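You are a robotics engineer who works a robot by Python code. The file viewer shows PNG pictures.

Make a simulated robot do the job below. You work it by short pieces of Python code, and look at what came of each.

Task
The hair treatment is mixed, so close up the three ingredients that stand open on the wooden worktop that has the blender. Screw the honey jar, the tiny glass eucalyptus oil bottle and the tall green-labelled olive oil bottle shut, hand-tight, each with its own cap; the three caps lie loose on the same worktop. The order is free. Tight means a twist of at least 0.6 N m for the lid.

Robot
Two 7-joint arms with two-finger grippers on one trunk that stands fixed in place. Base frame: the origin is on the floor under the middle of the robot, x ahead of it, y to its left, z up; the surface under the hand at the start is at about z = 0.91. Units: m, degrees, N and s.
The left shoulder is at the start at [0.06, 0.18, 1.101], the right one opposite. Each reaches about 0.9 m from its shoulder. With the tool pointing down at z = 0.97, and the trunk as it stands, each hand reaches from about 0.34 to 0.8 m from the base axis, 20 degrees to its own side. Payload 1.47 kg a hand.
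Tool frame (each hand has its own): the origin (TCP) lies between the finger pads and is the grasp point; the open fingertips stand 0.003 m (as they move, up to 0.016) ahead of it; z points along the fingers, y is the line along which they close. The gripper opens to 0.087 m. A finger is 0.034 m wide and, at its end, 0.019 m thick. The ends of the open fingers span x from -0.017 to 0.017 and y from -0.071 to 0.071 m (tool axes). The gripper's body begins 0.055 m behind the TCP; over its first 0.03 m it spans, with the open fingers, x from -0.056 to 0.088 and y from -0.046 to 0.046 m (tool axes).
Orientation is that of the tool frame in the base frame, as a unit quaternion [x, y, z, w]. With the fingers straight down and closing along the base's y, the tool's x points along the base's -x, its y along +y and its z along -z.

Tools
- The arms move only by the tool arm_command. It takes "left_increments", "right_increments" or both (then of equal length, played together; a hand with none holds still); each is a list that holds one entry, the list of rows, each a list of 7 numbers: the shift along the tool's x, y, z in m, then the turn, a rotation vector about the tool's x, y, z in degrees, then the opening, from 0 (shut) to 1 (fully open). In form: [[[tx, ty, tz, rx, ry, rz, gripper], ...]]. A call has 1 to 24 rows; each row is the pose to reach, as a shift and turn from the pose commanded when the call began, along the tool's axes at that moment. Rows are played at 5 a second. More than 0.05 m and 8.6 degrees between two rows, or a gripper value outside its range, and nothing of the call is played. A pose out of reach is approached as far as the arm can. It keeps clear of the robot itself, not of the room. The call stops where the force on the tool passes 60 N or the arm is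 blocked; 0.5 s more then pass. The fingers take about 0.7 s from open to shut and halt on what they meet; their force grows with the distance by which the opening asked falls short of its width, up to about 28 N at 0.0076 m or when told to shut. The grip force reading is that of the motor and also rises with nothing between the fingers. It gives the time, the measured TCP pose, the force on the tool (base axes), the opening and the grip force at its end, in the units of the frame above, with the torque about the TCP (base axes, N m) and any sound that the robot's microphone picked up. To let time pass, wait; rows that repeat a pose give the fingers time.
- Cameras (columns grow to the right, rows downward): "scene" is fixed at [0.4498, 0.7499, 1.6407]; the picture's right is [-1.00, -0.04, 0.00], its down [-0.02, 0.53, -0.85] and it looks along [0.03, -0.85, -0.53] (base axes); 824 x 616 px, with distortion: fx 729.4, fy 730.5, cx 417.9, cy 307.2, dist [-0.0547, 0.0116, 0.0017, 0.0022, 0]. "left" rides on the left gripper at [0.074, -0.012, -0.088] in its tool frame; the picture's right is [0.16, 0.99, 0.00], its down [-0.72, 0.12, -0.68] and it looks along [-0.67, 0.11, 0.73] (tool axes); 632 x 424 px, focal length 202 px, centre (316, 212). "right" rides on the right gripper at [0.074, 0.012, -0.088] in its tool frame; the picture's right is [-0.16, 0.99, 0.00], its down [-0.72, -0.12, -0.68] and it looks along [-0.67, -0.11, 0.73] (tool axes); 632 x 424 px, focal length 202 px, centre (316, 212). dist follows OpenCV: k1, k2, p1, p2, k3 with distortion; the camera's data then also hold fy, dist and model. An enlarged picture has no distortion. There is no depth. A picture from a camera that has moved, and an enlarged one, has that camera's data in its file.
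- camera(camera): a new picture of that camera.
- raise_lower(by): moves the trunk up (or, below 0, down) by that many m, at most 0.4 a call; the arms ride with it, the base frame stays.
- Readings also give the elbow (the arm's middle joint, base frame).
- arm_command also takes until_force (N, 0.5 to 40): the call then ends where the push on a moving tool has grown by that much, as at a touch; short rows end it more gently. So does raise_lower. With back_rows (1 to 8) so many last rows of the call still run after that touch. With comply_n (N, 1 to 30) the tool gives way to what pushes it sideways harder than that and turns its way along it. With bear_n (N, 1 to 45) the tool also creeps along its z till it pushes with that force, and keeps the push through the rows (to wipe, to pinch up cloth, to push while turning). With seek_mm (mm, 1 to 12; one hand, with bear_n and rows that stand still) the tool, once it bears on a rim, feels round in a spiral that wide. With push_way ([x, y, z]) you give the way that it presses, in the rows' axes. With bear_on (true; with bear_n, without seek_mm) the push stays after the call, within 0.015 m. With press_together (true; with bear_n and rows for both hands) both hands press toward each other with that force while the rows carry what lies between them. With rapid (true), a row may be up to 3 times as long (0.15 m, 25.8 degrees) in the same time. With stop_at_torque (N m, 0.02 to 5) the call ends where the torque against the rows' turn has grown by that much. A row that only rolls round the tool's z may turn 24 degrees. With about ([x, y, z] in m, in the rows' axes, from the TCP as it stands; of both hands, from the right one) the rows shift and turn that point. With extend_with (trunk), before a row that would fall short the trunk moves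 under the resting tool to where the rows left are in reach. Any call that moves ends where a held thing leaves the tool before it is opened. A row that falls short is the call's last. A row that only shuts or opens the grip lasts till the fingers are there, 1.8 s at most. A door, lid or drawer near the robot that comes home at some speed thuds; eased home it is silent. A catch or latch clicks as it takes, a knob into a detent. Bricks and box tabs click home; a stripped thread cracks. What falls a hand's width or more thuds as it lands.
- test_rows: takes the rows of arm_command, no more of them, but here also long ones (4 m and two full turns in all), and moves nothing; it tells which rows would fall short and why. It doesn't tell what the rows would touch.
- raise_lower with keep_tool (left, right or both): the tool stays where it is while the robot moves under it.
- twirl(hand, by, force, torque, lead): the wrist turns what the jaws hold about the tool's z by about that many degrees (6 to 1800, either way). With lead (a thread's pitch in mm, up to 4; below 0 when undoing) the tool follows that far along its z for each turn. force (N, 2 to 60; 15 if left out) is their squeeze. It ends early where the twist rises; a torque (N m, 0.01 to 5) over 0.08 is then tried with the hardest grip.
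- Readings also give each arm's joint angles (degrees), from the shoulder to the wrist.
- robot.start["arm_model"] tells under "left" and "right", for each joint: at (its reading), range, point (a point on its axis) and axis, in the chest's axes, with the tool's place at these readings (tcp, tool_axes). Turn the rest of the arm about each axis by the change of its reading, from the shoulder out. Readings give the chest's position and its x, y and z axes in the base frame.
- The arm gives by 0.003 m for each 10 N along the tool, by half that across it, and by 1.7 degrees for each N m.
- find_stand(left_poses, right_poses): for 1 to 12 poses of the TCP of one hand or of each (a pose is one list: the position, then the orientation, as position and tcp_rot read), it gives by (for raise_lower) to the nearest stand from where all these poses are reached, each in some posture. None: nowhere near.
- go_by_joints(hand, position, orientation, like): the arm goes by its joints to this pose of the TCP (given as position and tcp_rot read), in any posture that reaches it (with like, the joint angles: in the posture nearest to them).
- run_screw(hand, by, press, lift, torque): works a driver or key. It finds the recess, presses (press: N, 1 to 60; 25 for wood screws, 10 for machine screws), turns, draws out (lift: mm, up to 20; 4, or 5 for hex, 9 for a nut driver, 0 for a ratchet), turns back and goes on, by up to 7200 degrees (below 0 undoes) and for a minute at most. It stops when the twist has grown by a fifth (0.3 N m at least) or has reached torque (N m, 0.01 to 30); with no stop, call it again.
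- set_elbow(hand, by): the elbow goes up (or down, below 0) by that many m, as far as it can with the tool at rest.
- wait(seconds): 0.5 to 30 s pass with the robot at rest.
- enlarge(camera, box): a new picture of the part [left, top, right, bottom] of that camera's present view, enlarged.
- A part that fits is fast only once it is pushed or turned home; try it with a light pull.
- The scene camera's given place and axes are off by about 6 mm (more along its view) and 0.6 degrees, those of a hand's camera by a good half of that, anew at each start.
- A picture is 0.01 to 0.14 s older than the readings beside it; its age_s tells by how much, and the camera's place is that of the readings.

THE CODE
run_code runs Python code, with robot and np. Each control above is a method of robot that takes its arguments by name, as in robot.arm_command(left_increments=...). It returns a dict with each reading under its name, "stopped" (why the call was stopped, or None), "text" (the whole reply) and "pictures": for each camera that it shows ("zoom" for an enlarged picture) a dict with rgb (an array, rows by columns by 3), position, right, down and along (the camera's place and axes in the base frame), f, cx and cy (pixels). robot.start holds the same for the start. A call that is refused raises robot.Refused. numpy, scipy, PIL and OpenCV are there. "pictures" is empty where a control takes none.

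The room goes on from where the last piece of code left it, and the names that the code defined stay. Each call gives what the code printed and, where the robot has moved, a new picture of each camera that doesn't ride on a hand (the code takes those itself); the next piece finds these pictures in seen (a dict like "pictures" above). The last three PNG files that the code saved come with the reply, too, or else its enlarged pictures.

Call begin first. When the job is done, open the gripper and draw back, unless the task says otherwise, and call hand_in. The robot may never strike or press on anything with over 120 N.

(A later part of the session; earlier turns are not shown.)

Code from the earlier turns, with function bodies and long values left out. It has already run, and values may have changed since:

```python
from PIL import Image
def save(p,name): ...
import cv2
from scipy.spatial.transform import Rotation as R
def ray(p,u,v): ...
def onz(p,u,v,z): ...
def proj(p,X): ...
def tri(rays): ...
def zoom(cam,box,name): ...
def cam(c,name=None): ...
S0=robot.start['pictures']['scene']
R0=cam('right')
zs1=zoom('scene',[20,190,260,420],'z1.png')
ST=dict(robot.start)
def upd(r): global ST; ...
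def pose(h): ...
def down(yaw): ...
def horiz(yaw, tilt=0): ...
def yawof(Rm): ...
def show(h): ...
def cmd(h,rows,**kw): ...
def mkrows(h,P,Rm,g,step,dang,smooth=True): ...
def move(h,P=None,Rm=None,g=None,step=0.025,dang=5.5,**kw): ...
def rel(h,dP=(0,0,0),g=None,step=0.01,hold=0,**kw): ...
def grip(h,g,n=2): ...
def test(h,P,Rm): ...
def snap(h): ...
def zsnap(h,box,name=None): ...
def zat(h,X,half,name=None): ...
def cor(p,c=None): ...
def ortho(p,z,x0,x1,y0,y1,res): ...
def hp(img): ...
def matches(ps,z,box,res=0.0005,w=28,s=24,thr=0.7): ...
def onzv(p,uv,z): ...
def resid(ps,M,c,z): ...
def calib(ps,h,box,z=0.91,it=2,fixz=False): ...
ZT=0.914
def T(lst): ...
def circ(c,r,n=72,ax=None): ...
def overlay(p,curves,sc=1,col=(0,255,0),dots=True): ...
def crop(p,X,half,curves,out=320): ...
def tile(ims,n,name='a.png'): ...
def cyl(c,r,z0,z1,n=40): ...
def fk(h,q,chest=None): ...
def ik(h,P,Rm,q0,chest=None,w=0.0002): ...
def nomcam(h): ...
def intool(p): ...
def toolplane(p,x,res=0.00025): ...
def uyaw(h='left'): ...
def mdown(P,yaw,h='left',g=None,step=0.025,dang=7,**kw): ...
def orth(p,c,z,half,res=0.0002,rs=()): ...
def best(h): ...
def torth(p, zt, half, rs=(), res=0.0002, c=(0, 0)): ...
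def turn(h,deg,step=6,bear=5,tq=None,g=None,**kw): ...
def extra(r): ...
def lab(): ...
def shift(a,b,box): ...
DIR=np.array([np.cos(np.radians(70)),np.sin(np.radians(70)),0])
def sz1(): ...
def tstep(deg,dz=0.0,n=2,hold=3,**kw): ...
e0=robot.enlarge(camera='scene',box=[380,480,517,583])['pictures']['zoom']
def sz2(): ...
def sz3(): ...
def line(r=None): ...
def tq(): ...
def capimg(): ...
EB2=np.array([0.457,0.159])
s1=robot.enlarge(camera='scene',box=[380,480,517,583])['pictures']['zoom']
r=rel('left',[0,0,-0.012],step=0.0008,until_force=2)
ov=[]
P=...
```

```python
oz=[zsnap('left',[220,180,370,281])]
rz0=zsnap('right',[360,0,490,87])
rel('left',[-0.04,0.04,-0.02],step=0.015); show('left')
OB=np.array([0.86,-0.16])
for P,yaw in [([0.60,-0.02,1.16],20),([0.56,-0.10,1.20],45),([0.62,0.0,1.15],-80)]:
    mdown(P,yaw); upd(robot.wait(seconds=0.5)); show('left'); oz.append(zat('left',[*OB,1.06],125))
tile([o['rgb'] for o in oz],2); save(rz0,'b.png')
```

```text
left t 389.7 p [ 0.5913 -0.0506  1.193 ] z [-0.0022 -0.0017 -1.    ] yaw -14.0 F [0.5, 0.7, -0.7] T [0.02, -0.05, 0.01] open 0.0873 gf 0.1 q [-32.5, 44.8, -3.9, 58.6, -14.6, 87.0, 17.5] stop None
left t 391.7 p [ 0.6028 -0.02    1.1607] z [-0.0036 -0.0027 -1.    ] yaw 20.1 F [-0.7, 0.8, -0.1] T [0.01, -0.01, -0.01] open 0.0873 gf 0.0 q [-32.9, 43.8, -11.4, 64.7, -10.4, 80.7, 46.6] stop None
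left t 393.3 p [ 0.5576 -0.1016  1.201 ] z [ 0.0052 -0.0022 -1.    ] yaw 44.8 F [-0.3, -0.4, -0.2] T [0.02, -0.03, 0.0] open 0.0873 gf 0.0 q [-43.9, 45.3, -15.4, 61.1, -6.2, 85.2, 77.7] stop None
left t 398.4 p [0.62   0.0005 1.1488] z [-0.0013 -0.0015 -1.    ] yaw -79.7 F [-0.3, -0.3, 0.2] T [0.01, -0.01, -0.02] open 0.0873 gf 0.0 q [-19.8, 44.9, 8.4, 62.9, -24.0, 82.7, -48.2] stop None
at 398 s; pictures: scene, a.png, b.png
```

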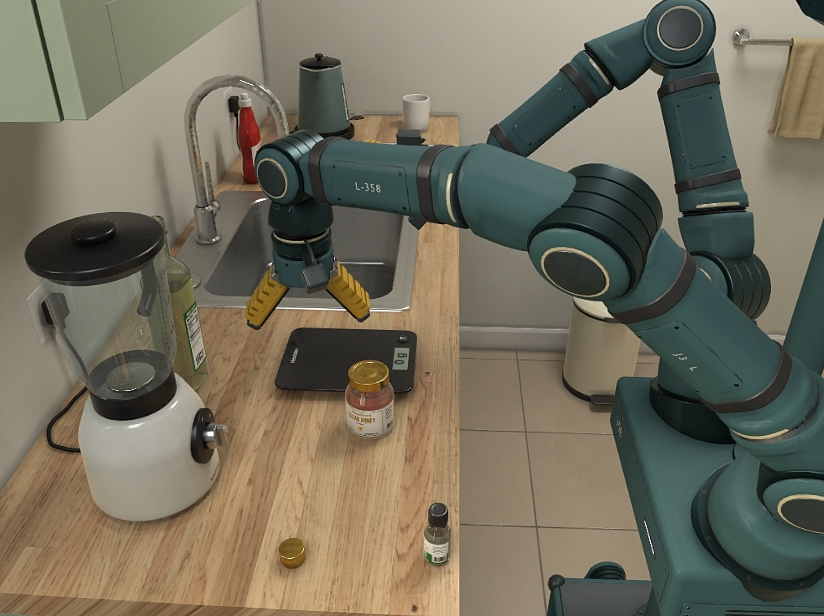

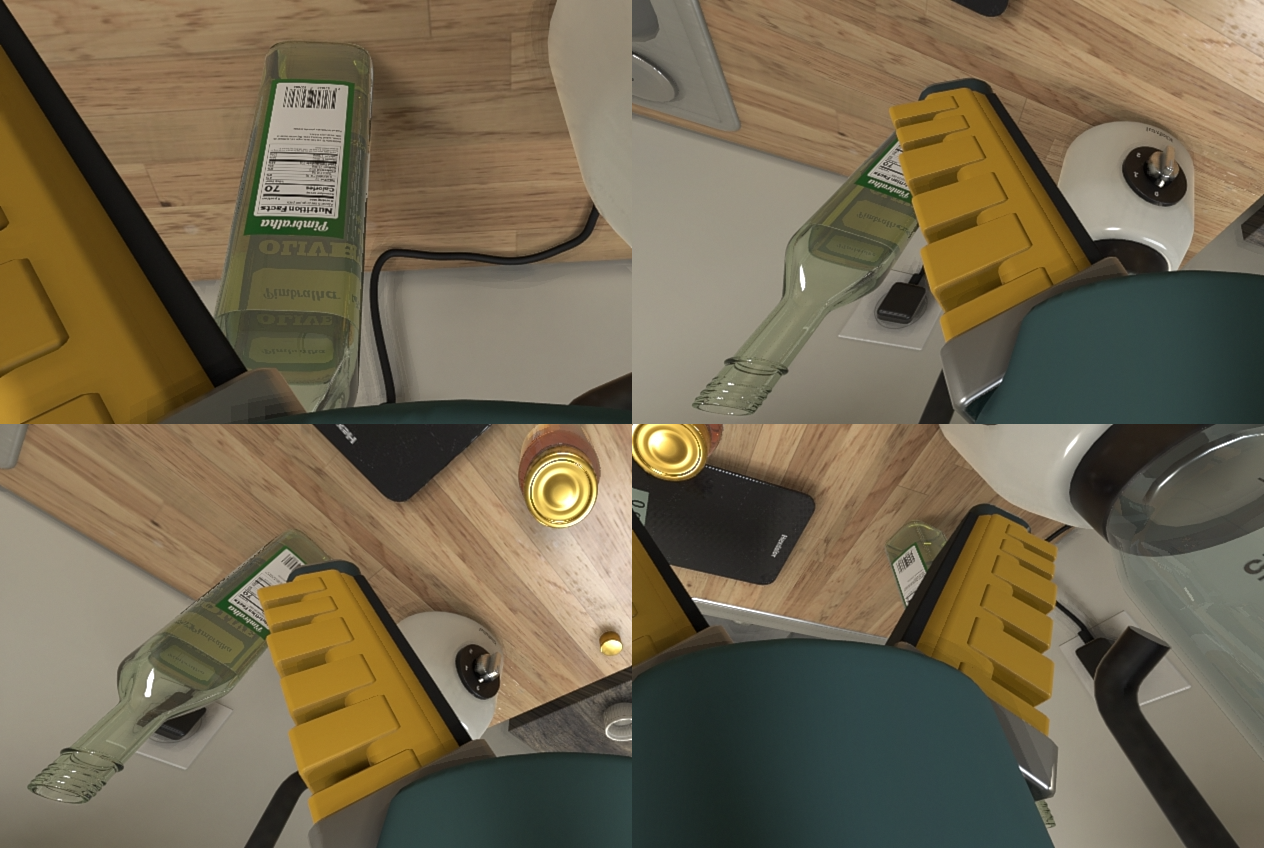

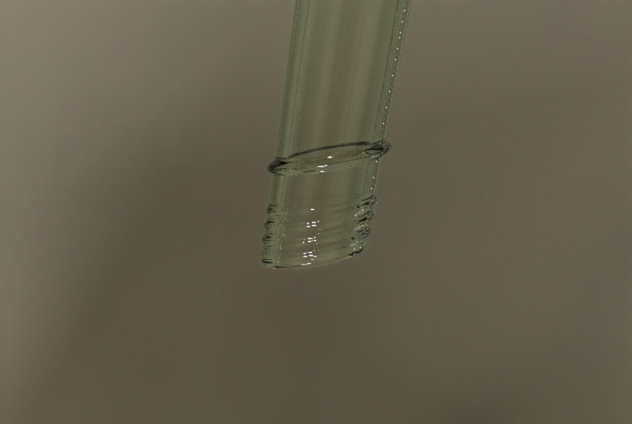

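```python
print('mouth',T([(oz[1],92,405),(oz[2],59,365),(rz0,313,259),(zs1,445,79)]))
print('handle top corner', T([(oz[3],470,268),(ov[0],0,0)][:1]+[(zs1,413,290)]))
print('label bottom',[onz(cor(oz[0]),u,v,0.945) for u,v in [(272,79),(357,82)]])
print('foot',[onz(cor(oz[0]),u,v,ZT) for u,v in [(275,42),(362,44)]])
print('label corners',T([(oz[0],272,79),(zs1,582,443)]),T([(oz[0],357,82),(zs1,548,485)]),T([(oz[0],245,235),(zs1,549,296)]),T([(oz[0],341,236),(zs1,517,332)]))
```

```text
mouth (array([ 0.86  , -0.1675,  1.1988]), [0.0027924690603774054, 0.0007843208757913774, 0.0019489513562681504, 0.0015802915045523404])
handle top corner (array([ 0.8494, -0.0621,  1.1425]), [0.007264245117599341, 0.007264245117599102])
label bottom [array([ 0.8387, -0.1863,  0.945 ]), array([ 0.8448, -0.1411,  0.945 ])]
foot [array([ 0.8369, -0.188 ,  0.914 ]), array([ 0.8426, -0.1394,  0.914 ])]
label corners (array([ 0.8304, -0.1836,  0.9527]), [0.001868091452098587, 0.0018680914520986898]) (array([ 0.837 , -0.1397,  0.9533]), [0.0008996577405851097, 0.0008996577405850115]) (array([ 0.8326, -0.1831,  1.0578]), [0.0017637017144728952, 0.0017637017144729317]) (array([ 0.8375, -0.1419,  1.0586]), [0.0007815625841065249, 0.0007815625841066504])
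at 398 s; pictures: none, as the robot has not moved
```

```python
OB=np.array([0.8605,-0.1665]); OY=-7.3
def sq(c,w,z,yaw,n=10,rr=0.008):
    pts=[]
    for k in range(4):
        Rk=R.from_euler('z',yaw+90*k,degrees=True)
        for t in np.linspace(-(w/2-rr),w/2-rr,n): pts.append(Rk.apply([w/2,t,0]))
        pts.append(Rk.apply([w/2-rr+rr*0.707,w/2-rr+rr*0.707,0]))
    return np.array(pts)+[c[0],c[1],z]
cv=[sq(OB,0.055,z,OY) for z in (0.914,1.09,1.11)]+[circ([*OB,1.199],0.013,24)]
tile([overlay(o,cv) for o in oz[:3]]+[cv2.resize(overlay(zs1,cv),(632,470))[:424]],2,'c.png')
GC=np.array([0.6309,0.1695])
mdown([0.61,0.16,1.08],0,g=0.55); mdown([*GC,0.962],0,step=0.02); upd(robot.wait(seconds=0.5)); show('left'); P,Rb=best('left'); print(P)
z=zsnap('left',[256,110,376,190],'b.png')
tile([torth(z,P[2]-zz,0.025,res=0.000125,rs=[0.015]) for zz in (0.914,0.931)],2)
```

```text
left t 403.7 p [0.6302 0.1713 0.9613] z [-0.     0.006 -1.   ] yaw 0.1 F [-0.8, -0.5, -0.5] T [-0.02, 0.03, 0.02] open 0.0498 gf 4.2 q [-10.1, 46.1, -11.4, 83.1, -15.3, 53.1, 11.7] stop None
[0.6307 0.171  0.961 ]
at 404 s; pictures: scene, c.png, b.png, a.png
```

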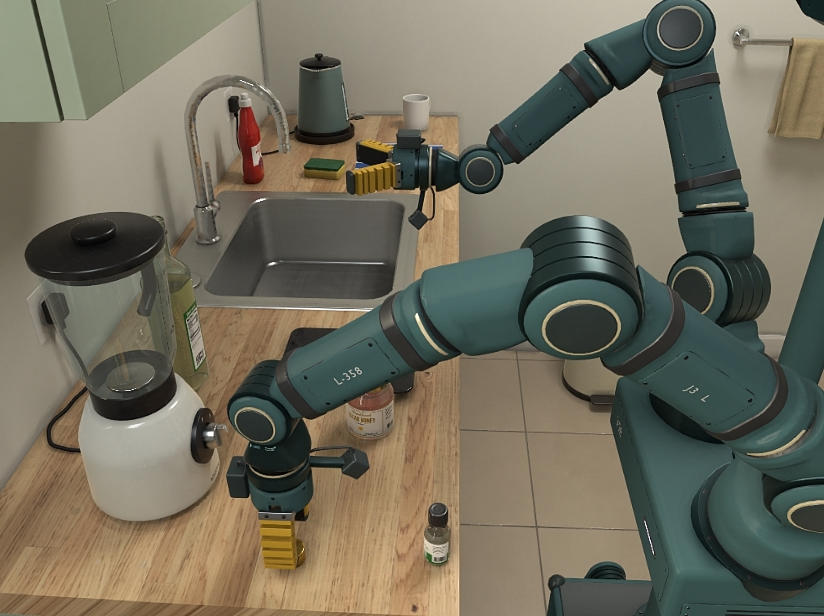

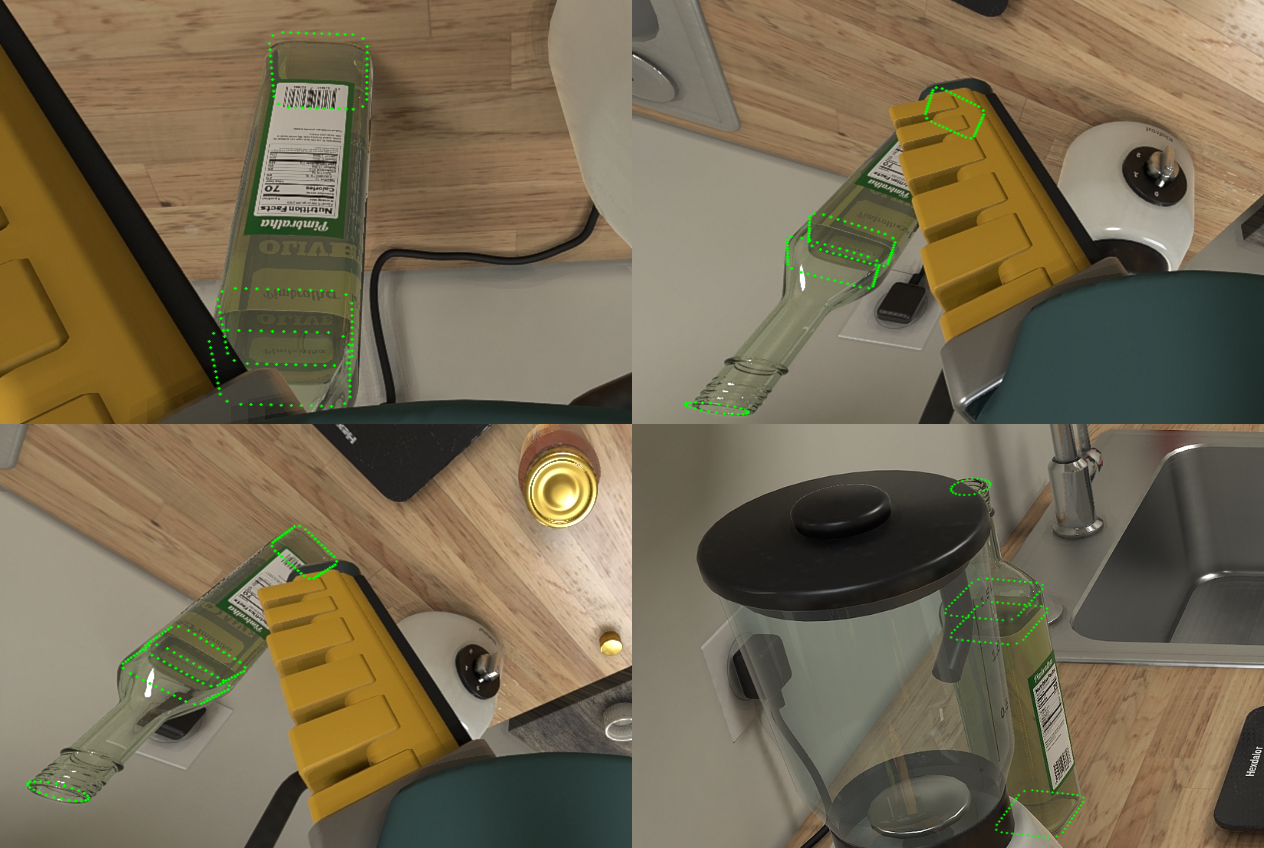

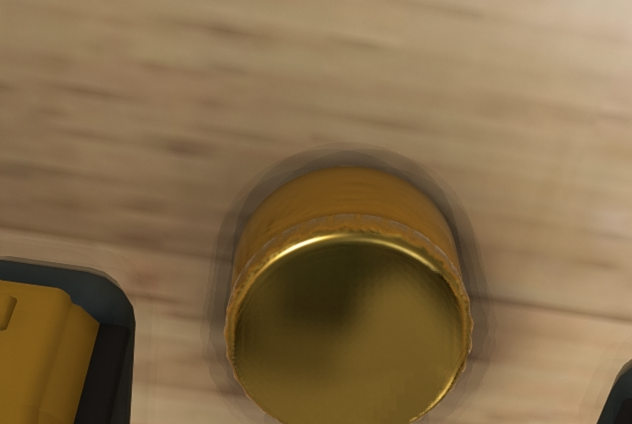

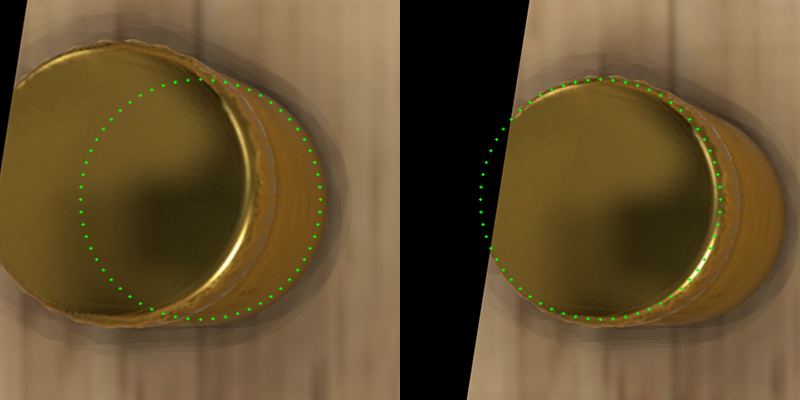

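```python
cmd('left',[[0.0002,0.0,a,0,0,0,0.48] for a in (0.005,0.012,0.02,0.026,0.026)]); show('left')
r=rel('left',[0,0,-0.016],step=0.0012,until_force=2.5); show('left')
rel('left',[0,0,0.0022],step=0.002,hold=1)
z0=zsnap('left',[246,145,386,239]); P,Rb=best('left'); print(P)
cmd('left',[[0,0,0,0,0,0,g] for g in (0.43,0.39,0.36,0.33,0.30,0.27,0.24,0.22,0.22,0.22)]); show('left'); zg=best('left')[0][2]
z1=zsnap('left',[246,145,386,239])
rel('left',[0,0,0.012],step=0.003,hold=1); rel('left',[0,0,0.06],step=0.015,hold=1); show('left')
z2=zsnap('left',[246,145,386,239])
tile([z1['rgb'],z2['rgb']],2,'b.png'); print(zg)
tile([torth(q,zg-zz,0.025,res=0.000125,rs=[0.0155]) for q in (z0,z2) for zz in (0.914,0.931)],2)
```

```text
left t 405.0 p [0.632  0.1704 0.9343] z [-0.     0.006 -1.   ] yaw 0.1 F [-0.6, -0.3, -0.4] T [-0.01, 0.02, -0.02] open 0.0432 gf 4.4 q [-9.2, 48.3, -11.5, 83.7, -15.4, 50.1, 11.8] stop None
left t 407.5 p [0.6311 0.1711 0.9258] z [-0.     0.006 -1.   ] yaw 0.2 F [0.8, 0.2, 0.4] T [0.0, 0.01, -0.02] open 0.0432 gf 4.6 q [-8.9, 49.2, -11.5, 83.6, -15.4, 49.3, 11.9] stop stopped in row 10 (left hand): the force on the tool changed by as much as was asked; the commanded pose now lies on the row's line, as far along as the tool got
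[0.6316 0.1706 0.9281]
left t 411.8 p [0.6332 0.17   0.9297] z [-0.002  0.006 -1.   ] yaw 0.1 F [0.2, 0.1, 2.0] T [-0.01, 0.01, 0.02] open 0.0263 gf 19.4 q [-9.1, 49.0, -11.5, 83.5, -15.4, 49.8, 11.8] stop None
left t 414.1 p [0.6311 0.1688 1.001 ] z [-0.     0.006 -1.   ] yaw 0.1 F [0.3, 0.1, 0.9] T [0.03, -0.04, 0.02] open 0.0256 gf 18.5 q [-11.3, 43.0, -11.2, 81.8, -15.0, 57.7, 11.5] stop None
0.9293300677256155
at 414 s; pictures: scene, b.png, a.png
```

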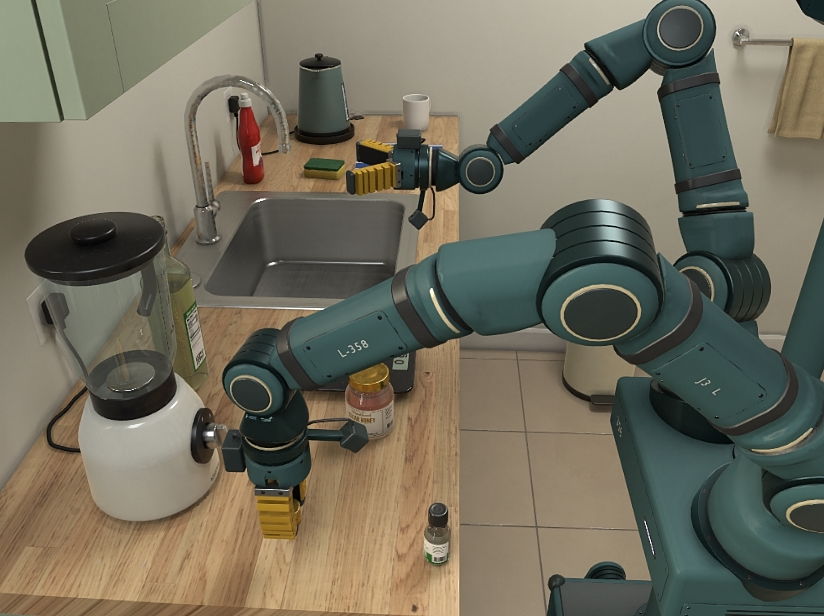

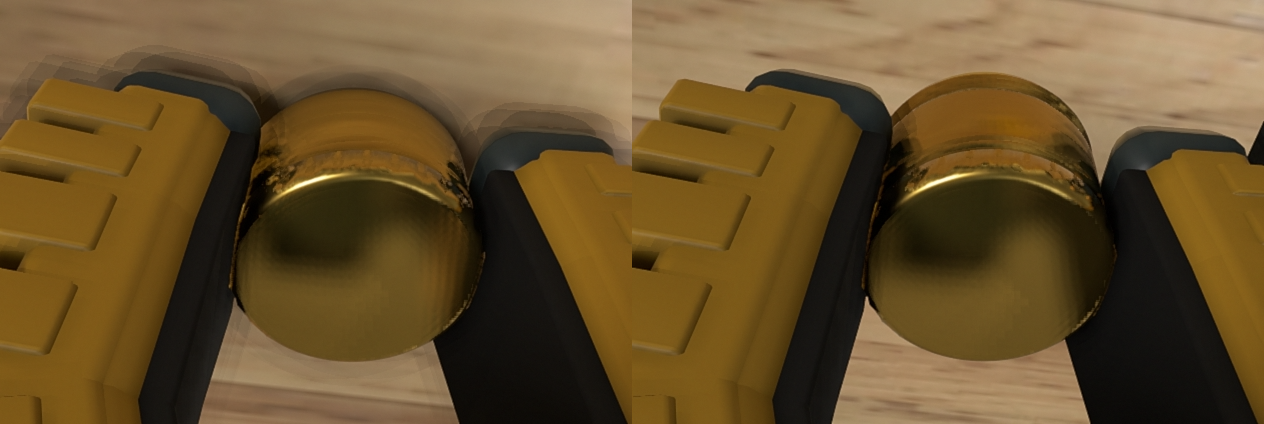

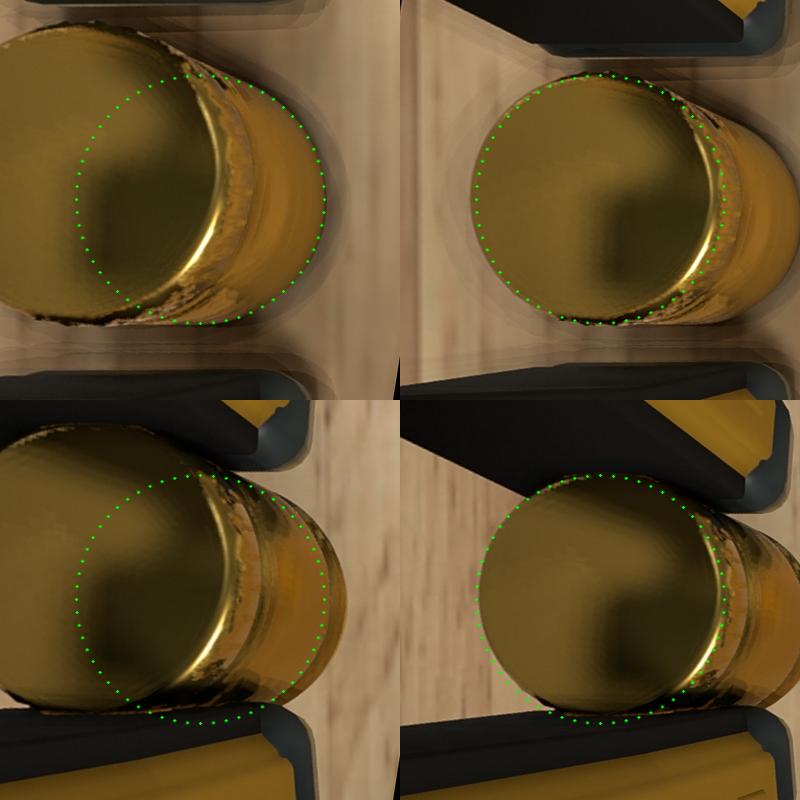

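```python
mdown([0.58,0.2,1.15],30); mdown([0.50,0.27,1.27],125); show('left')
OD=np.array([np.cos(np.radians(OY)),np.sin(np.radians(OY)),0])
OG=np.r_[OB,1.075]+0.006*OD
print(test('right',OG,horiz(OY)))
move('right',OG-0.17*OD+[0,-0.02,0.09],horiz(OY)); show('right')
move('right',OG-0.10*OD+[0,0,0.012],horiz(OY),step=0.015); upd(robot.wait(seconds=0.5)); show('right'); print(ST['right_elbow'])
pr=zsnap('right',[140,0,500,242]); 
cv=[sq(OB,0.056,z,OY) for z in (1.058,1.11)]+[circ([*OB,1.199],0.013,24)]
Image.fromarray(overlay(pr,cv)).save('a.png')
```

```text
left t 419.3 p [0.5    0.2707 1.2687] z [ 0.0071 -0.0037 -1.    ] yaw 125.0 F [-0.5, 0.3, 0.6] T [0.01, -0.01, 0.01] open 0.0256 gf 18.5 q [-33.4, 12.2, -34.9, 82.6, -13.0, 86.7, 124.7] stop None
every row is in reach
right t 421.3 p [ 0.697  -0.166   1.1656] z [ 0.9915 -0.1298  0.003 ] yaw -7.5 F [0.4, -0.5, -0.2] T [0.0, -0.02, 0.03] open 0.0866 gf 0.1 q [22.7, 36.8, 38.6, 112.2, 16.5, -62.5, -51.3] stop None
right t 423.8 p [ 0.7677 -0.1538  1.086 ] z [ 0.9923 -0.1242 -0.003 ] yaw -7.1 F [-0.3, -0.1, -0.3] T [0.05, 0.02, -0.01] open 0.0866 gf 0.0 q [19.5, 52.9, 34.5, 97.2, 8.7, -61.5, -51.5] stop None
[0.3607, -0.3261, 1.2569]
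at 424 s; pictures: scene, a.png
```

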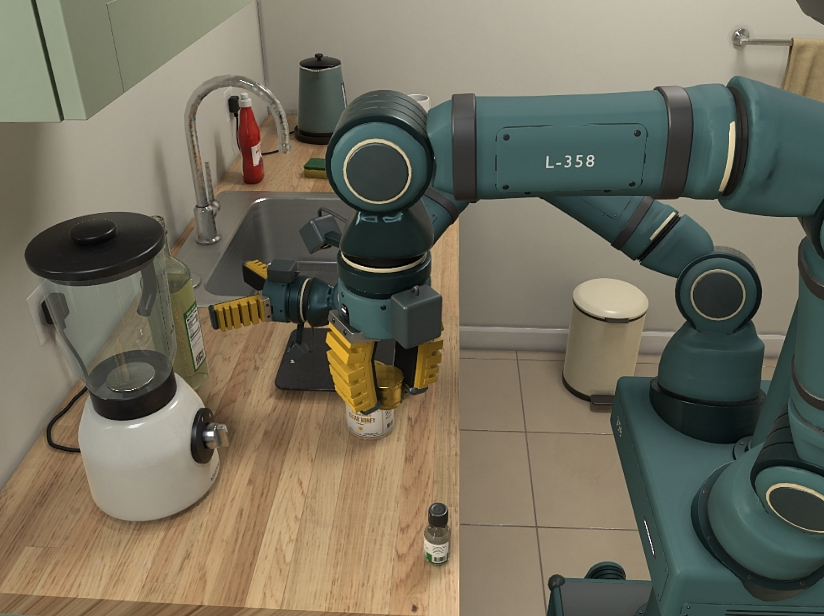

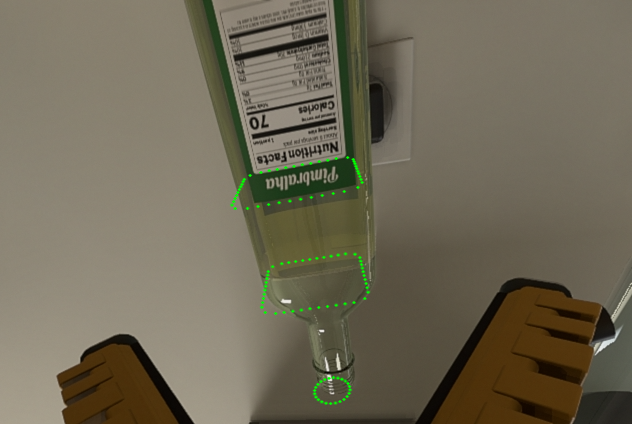

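```python
move('right',OG-0.045*OD,horiz(OY),step=0.012)
r=move('right',OG,horiz(OY),step=0.005,until_force=2.5); show('right')
def so(): return robot.enlarge(camera='scene',box=[90,200,330,400])['pictures']['zoom']
a=so(); ra=zsnap('right',[140,60,500,302])
if not r['stopped']:
    cmd('right',[[0,0,0,0,0,0,g] for g in (0.94,0.88,0.83,0.79,0.75,0.71,0.67,0.63,0.59,0.55,0.45,0.3,0,0,0)]); show('right')
b=so(); rb=zsnap('right',[140,60,500,302]); tile([a['rgb'],b['rgb']],2); tile([ra['rgb'],rb['rgb']],2,'b.png')
```

```text
right t 427.4 p [ 0.8675 -0.1675  1.0749] z [ 0.9924 -0.1228 -0.0015] yaw -7.1 F [-0.3, -0.1, -0.6] T [-0.02, 0.01, -0.03] open 0.0866 gf 0.0 q [14.8, 64.1, 32.1, 70.1, 7.4, -46.0, -53.9] stop None
right t 431.4 p [ 0.8653 -0.1674  1.077 ] z [ 0.9912 -0.1326 -0.0044] yaw -7.6 F [-0.1, 2.0, 0.3] T [0.19, 0.02, 0.0] open 0.0649 gf 18.3 q [14.5, 64.1, 31.9, 70.0, 8.1, -46.5, -54.3] stop None
at 431 s; pictures: scene, a.png, b.png
```

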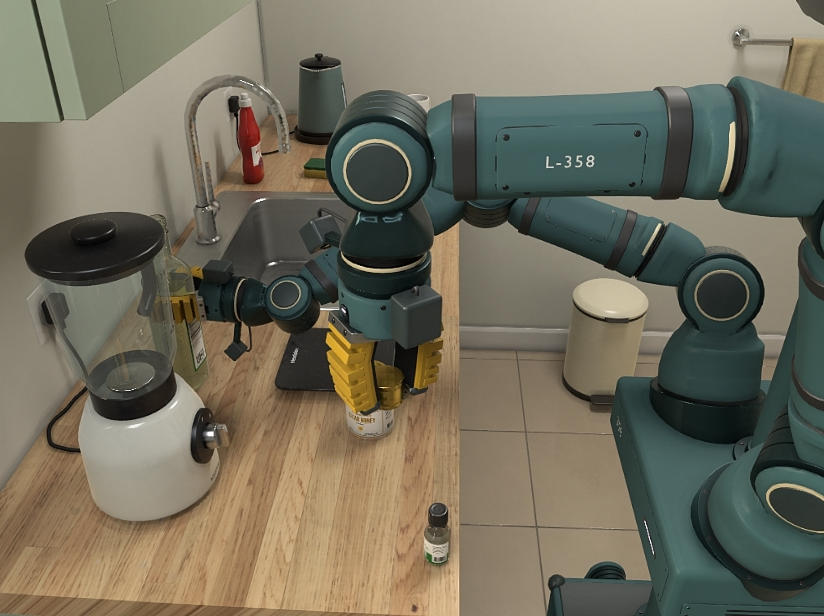

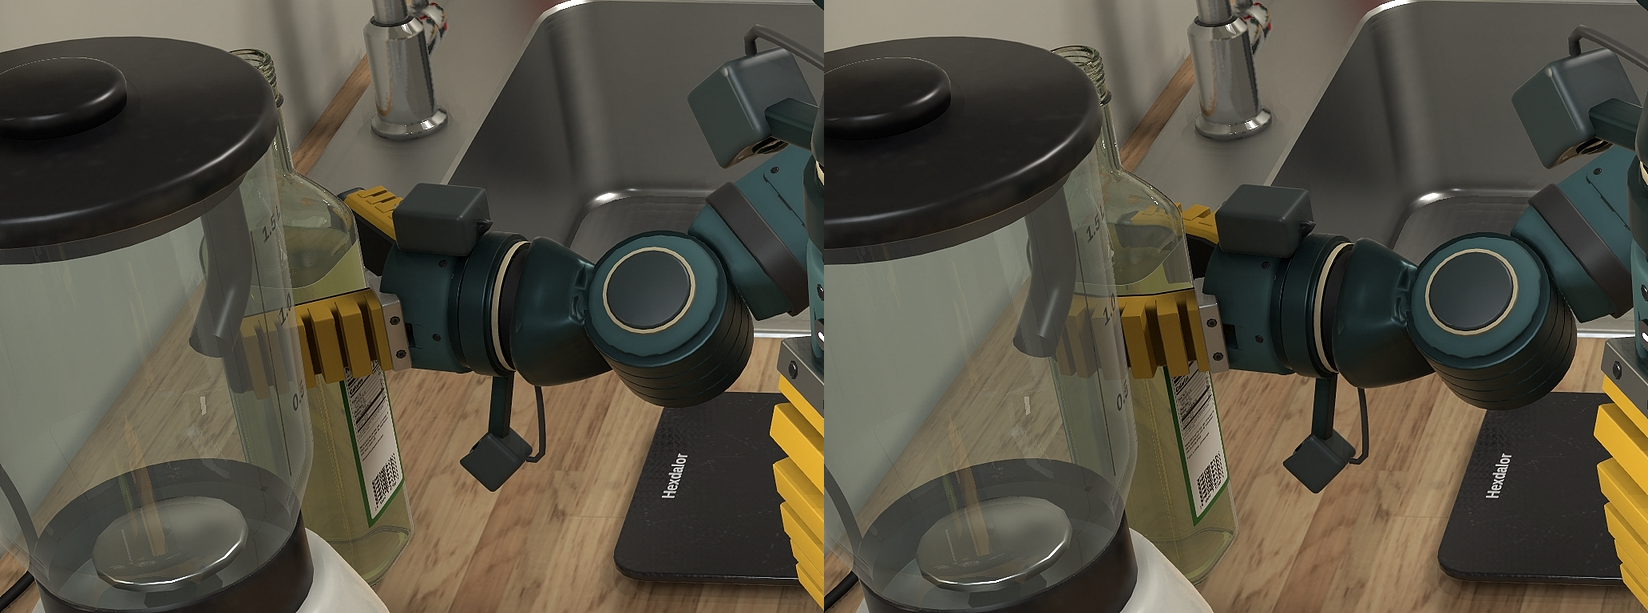

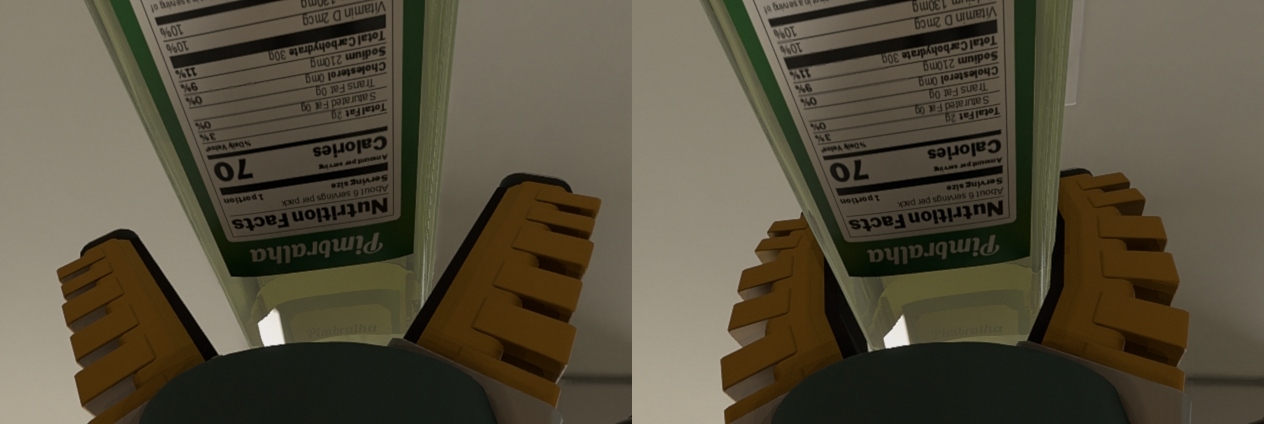

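```python
rel('right',[0,0,0.012],step=0.002,hold=3); show('right')
rc=zsnap('right',[140,60,500,302]); upd(robot.wait(seconds=2)); show('right'); rd=zsnap('right',[140,60,500,302])
print(shift(rb['rgb'],rc['rgb'],(200,120,380,260)),shift(rc['rgb'],rd['rgb'],(200,120,380,260)))
tile([rb['rgb'],rd['rgb']],2,'b.png'); save(so(),'a.png')
```

```text
right t 434.2 p [ 0.865  -0.1679  1.0885] z [ 0.9908 -0.1355 -0.004 ] yaw -7.8 F [0.5, 0.0, -7.7] T [0.0, 0.02, 0.0] open 0.0649 gf 18.5 q [14.1, 62.6, 31.7, 70.5, 9.5, -46.0, -55.1] stop None
right t 436.2 p [ 0.8653 -0.1675  1.087 ] z [ 0.9908 -0.1355 -0.004 ] yaw -7.8 F [1.0, 0.4, -7.6] T [0.02, -0.02, 0.01] open 0.0649 gf 18.1 q [14.1, 62.8, 31.7, 70.3, 9.3, -46.0, -55.1] stop None
(0, 2, 0.98) (0, 0, 1.0)
at 436 s; pictures: scene, b.png, a.png
```

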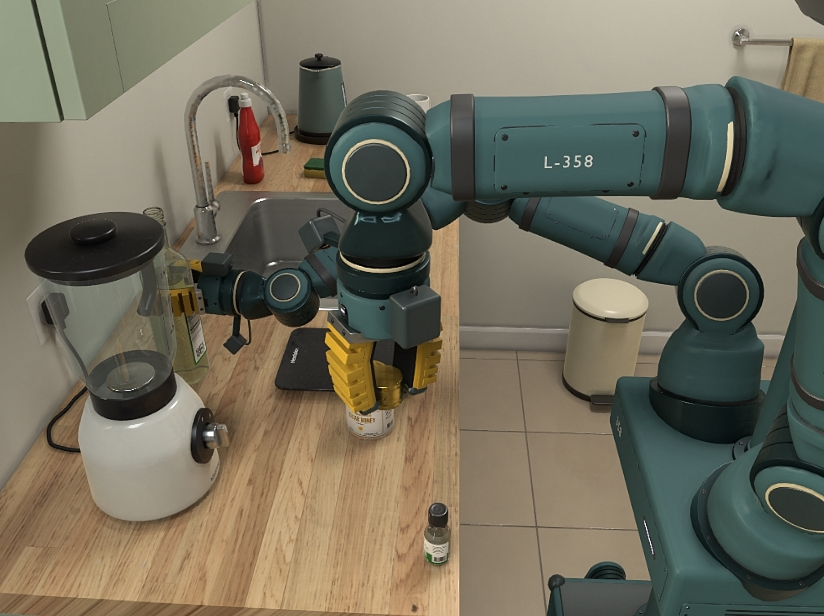

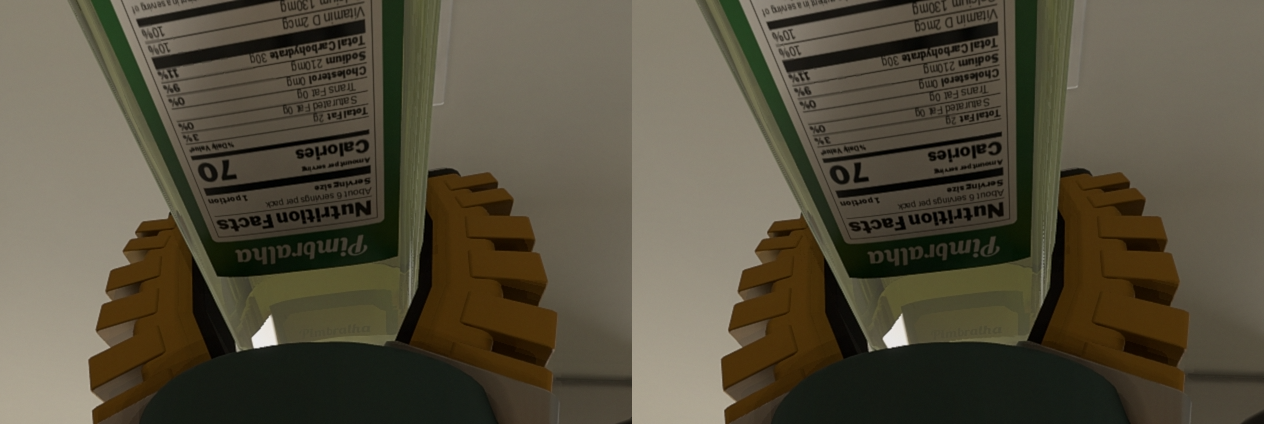

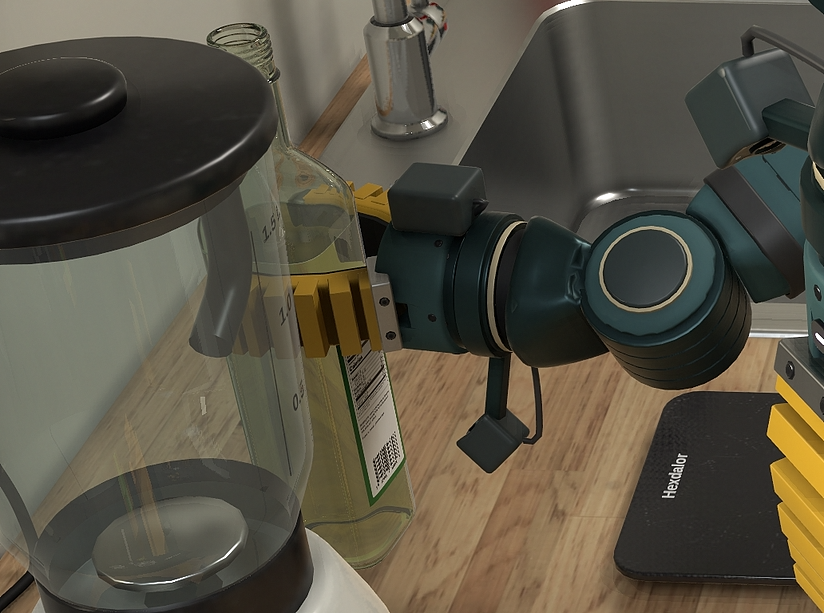

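```python
OW=np.array([0.585,0.075]); WY=42
WD=np.array([np.cos(np.radians(WY)),np.sin(np.radians(WY)),0])
def chk():
    z=zsnap('right',[140,60,500,302]); return shift(rd['rgb'],z['rgb'],(200,120,380,260))
move('right',[0.77,-0.16,1.125],horiz(OY),step=0.008); show('right')
move('right',[0.66,-0.145,1.21],horiz(10),step=0.01,dang=2.5); show('right'); print(chk())
print(test('right',np.r_[OW,1.21]+0.006*WD,horiz(WY)))
move('right',np.r_[OW,1.21]+0.006*WD,horiz(WY),step=0.011,dang=2.5); show('right'); print(chk(),ST['right_elbow'])
```

```text
right t 439.1 p [ 0.7711 -0.1611  1.1266] z [ 0.9924 -0.1227  0.0059] yaw -7.1 F [-0.7, 0.0, -8.3] T [0.04, 0.0, -0.05] open 0.0649 gf 18.8 q [19.1, 48.4, 35.0, 96.9, 11.9, -58.1, -52.9] stop None
right t 442.5 p [ 0.6589 -0.1456  1.2086] z [ 0.9853  0.1705 -0.0036] yaw 9.8 F [-0.8, 0.7, -7.5] T [-0.04, -0.03, 0.02] open 0.0649 gf 18.9 q [32.0, 26.3, 45.3, 118.6, 2.8, -44.6, -39.5] stop None
(0, 1, 0.98)
every row is in reach
right t 447.3 p [0.5883 0.0792 1.2103] z [0.7411 0.6714 0.0058] yaw 42.2 F [0.3, -0.9, -8.2] T [0.05, 0.01, -0.02] open 0.0649 gf 18.6 q [19.8, 37.6, 53.2, 118.9, -8.9, -35.9, -39.6] stop None
(0, 1, 0.97) [0.2975, -0.3218, 1.3424]
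at 447 s; pictures: scene, 564_zoom.png, 567_zoom.png
```

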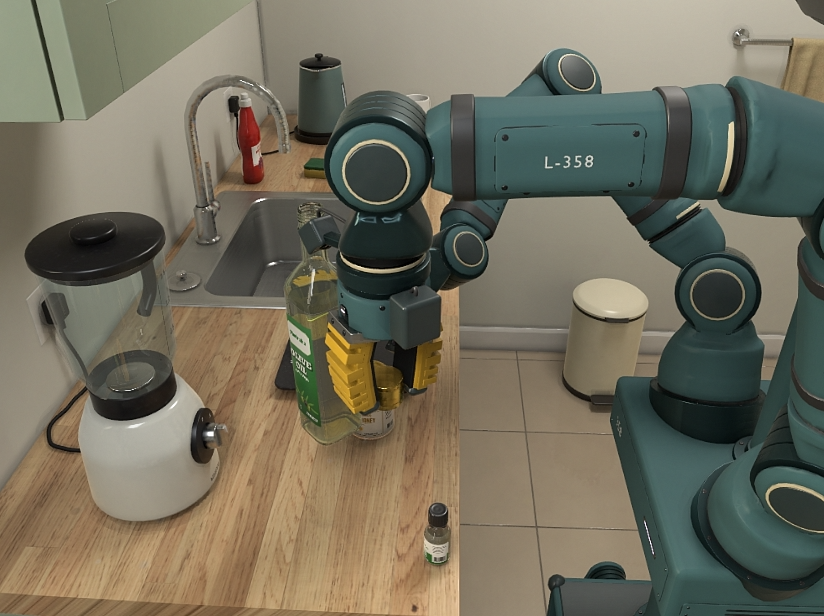

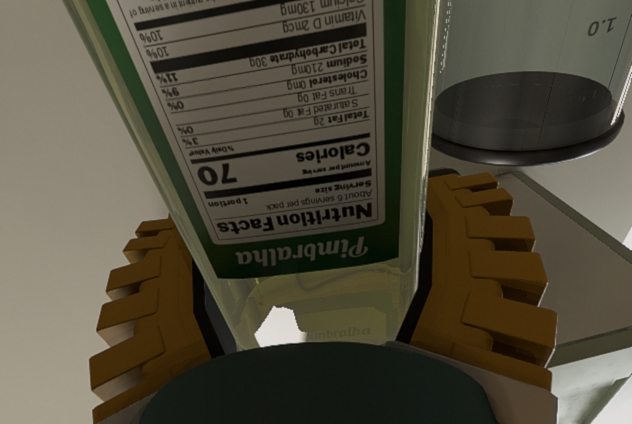

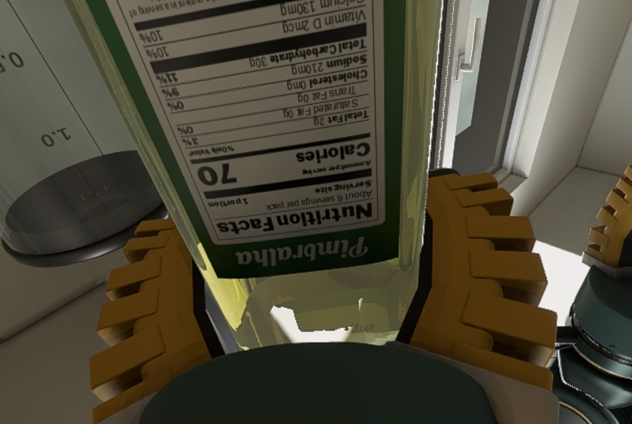

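```python
print(test('right',np.r_[OW,1.075]+0.006*WD,horiz(WY)))
r=move('right',np.r_[OW,1.088]+0.006*WD,horiz(WY),step=0.01); show('right')
r=rel('right',[0,0,-0.018],step=0.001,until_force=6); show('right')
upd(robot.wait(seconds=0.5)); show('right'); print(chk())
```

```text
every row is in reach
right t 450.2 p [0.59   0.0789 1.0868] z [ 0.7399  0.6727 -0.005 ] yaw 42.3 F [-0.3, -1.4, -7.8] T [0.01, -0.02, -0.02] open 0.0649 gf 18.7 q [20.8, 52.5, 45.9, 121.6, -20.2, -47.1, -43.2] stop None
right t 453.8 p [0.5881 0.0779 1.0762] z [ 0.7399  0.6727 -0.005 ] yaw 42.3 F [-0.6, -0.6, -4.5] T [0.0, 0.04, 0.0] open 0.0649 gf 17.8 q [21.7, 54.4, 46.1, 121.6, -21.1, -47.6, -44.4] stop stopped in row 15 (right hand): the force on the tool changed by as much as was asked; the commanded pose now lies on the row's line, as far along as the tool got
right t 454.3 p [0.5882 0.078  1.0763] z [ 0.7399  0.6727 -0.005 ] yaw 42.3 F [-0.8, -0.6, -4.8] T [0.05, -0.03, 0.01] open 0.0649 gf 18.6 q [21.6, 54.3, 46.1, 121.6, -21.1, -47.5, -44.4] stop None
(0, 1, 0.97)
at 454 s; pictures: scene, 573_zoom.png
```

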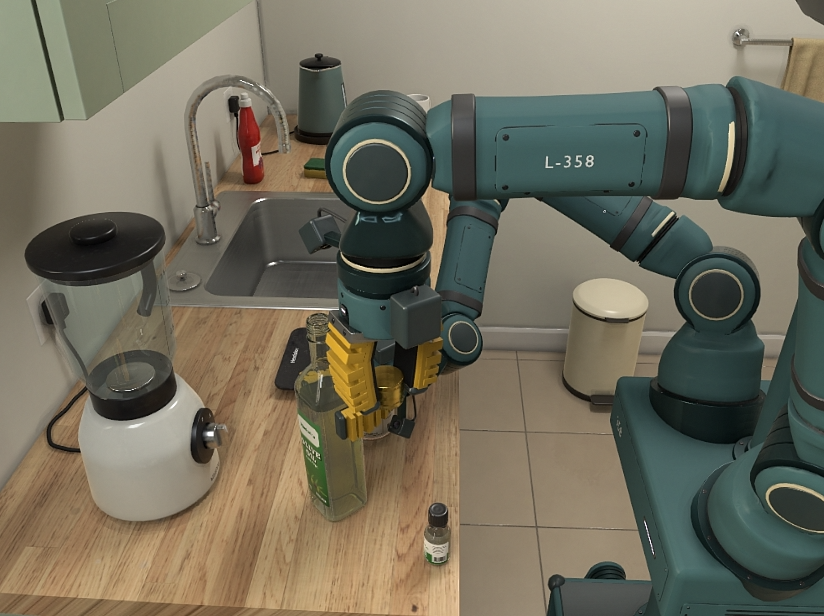

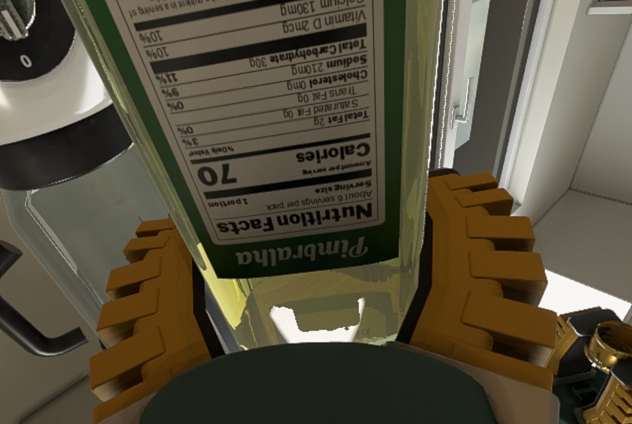

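```python
rel('right',[0,0,-0.0009],step=0.001,hold=3); show('right')
OM=np.array([0.584,0.074])
mv=[]
for P,yaw in [([*OM,1.255],10),([*OM,1.25],125)]:
    mdown(P,yaw,step=0.02); upd(robot.wait(seconds=0.5)); show('left'); mv.append(zsnap('left',[256,100,376,180]))
    print(best('left')[0],ST['left_elbow'])
s1=robot.enlarge(camera='scene',box=[250,250,387,353])['pictures']['zoom']; save(s1,'b.png')
tile([orth(p,OM,z,0.025,res=0.000125,rs=[0.0125]) for z in (1.197,1.201) for p in mv+[s1]],3)
```

```text
right t 455.1 p [0.5882 0.078  1.0763] z [ 0.7411  0.6714 -0.0068] yaw 42.2 F [-0.2, -0.5, -4.6] T [-0.04, -0.04, 0.03] open 0.0649 gf 18.3 q [21.6, 54.3, 46.1, 121.6, -21.1, -47.5, -44.4] stop None
left t 459.4 p [0.5832 0.0737 1.2553] z [-0.0022  0.0018 -1.    ] yaw 10.2 F [-0.6, -0.3, -0.8] T [-0.01, -0.04, 0.0] open 0.0256 gf 18.6 q [-28.2, 33.3, -9.8, 62.5, -13.5, 91.6, 30.3] stop None
[0.5838 0.0736 1.2552] [0.2669, 0.1812, 1.4058]
left t 463.8 p [0.5841 0.0742 1.2494] z [ 0.0035 -0.0019 -1.    ] yaw 124.7 F [0.7, -0.8, -0.7] T [0.01, 0.01, -0.01] open 0.0256 gf 18.5 q [-40.4, 35.8, -32.7, 63.7, -1.1, 89.3, 137.0] stop None
[0.5842 0.074  1.2498] [0.2543, 0.142, 1.408]
at 464 s; pictures: scene, b.png, a.png
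```

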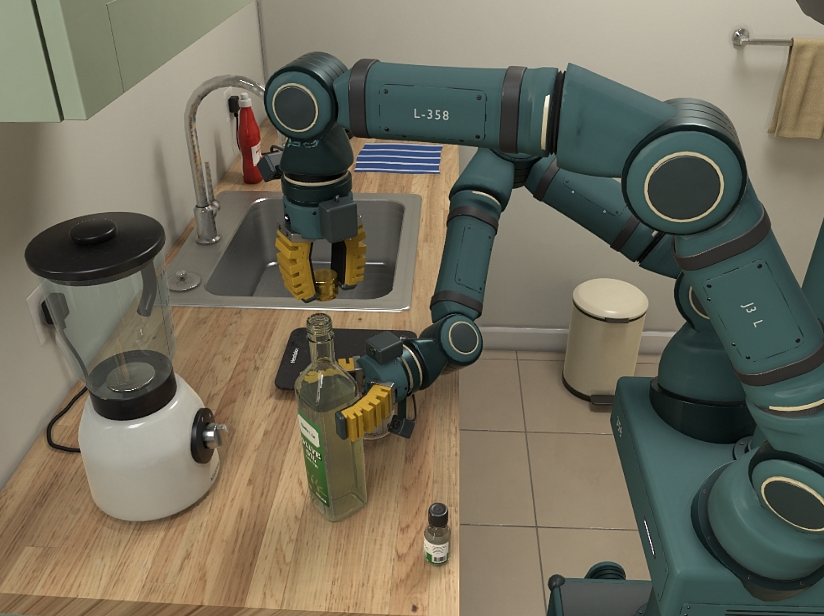

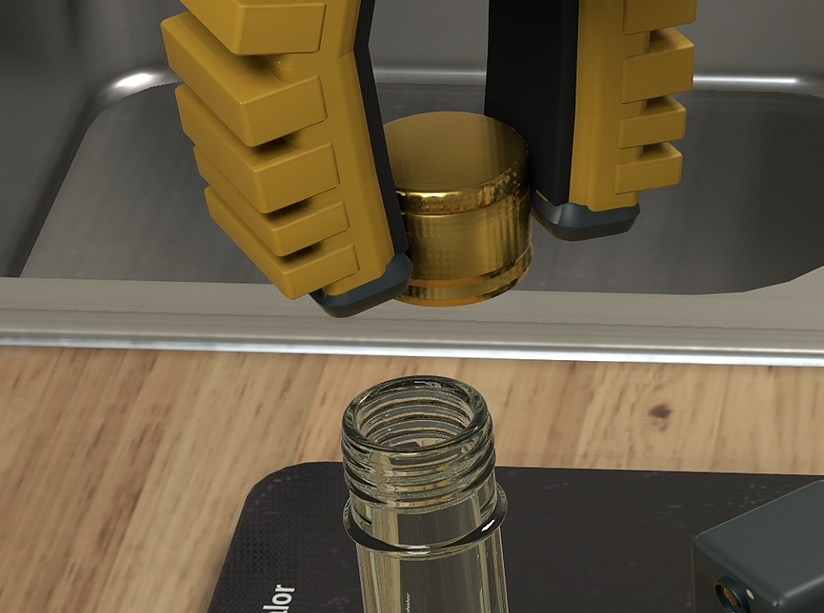

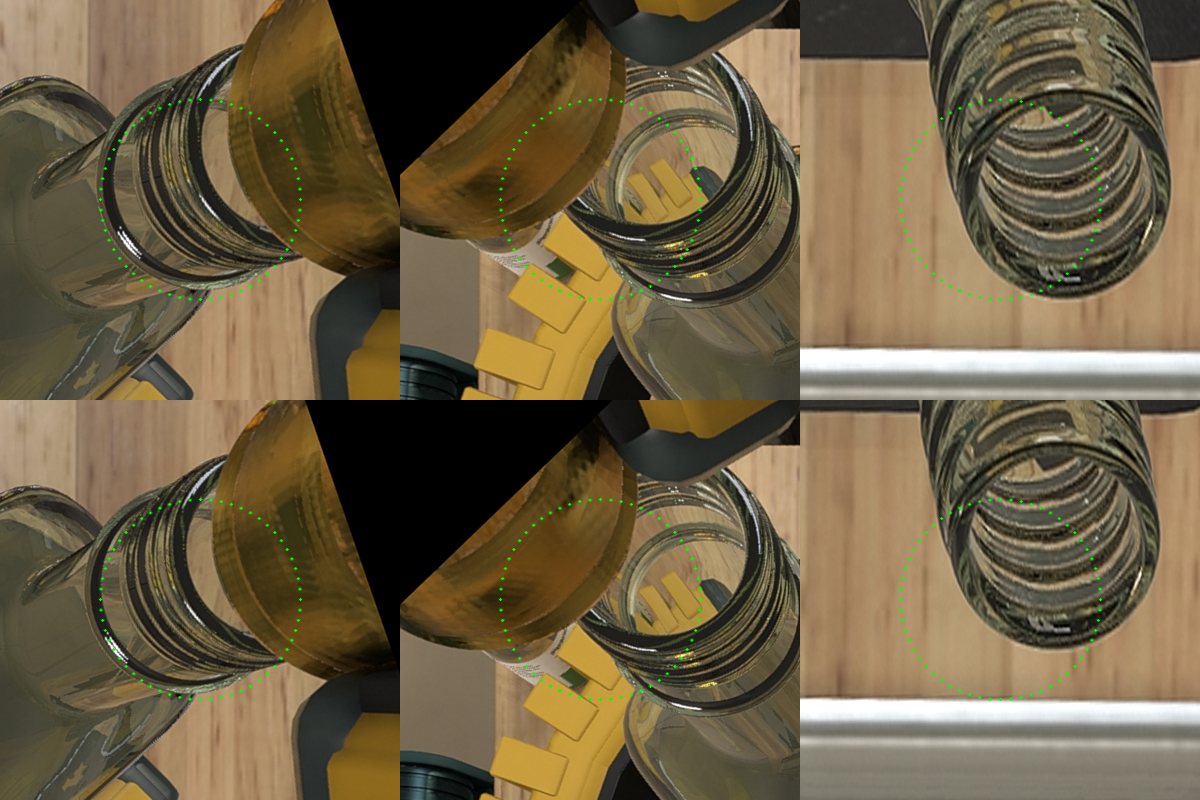

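```python
OM=np.array([0.592,0.080])
s2=robot.enlarge(camera='scene',box=[180,300,480,525])['pictures']['zoom']
cv=[sq(OM,0.057,z,WY) for z in (0.914,1.0,1.10)]+[circ([*OM,1.201],0.013,24)]
Image.fromarray(overlay(s2,cv,sc=1.5)).save('a.png')
zl=zsnap('left',[226,50,406,171]); Image.fromarray(overlay(zl,cv)).save('b.png')
pr=snap('right'); Image.fromarray(overlay(pr,cv,sc=1.5)).save('c.png')
```

```text
at 464 s; pictures: a.png, b.png, c.png
```

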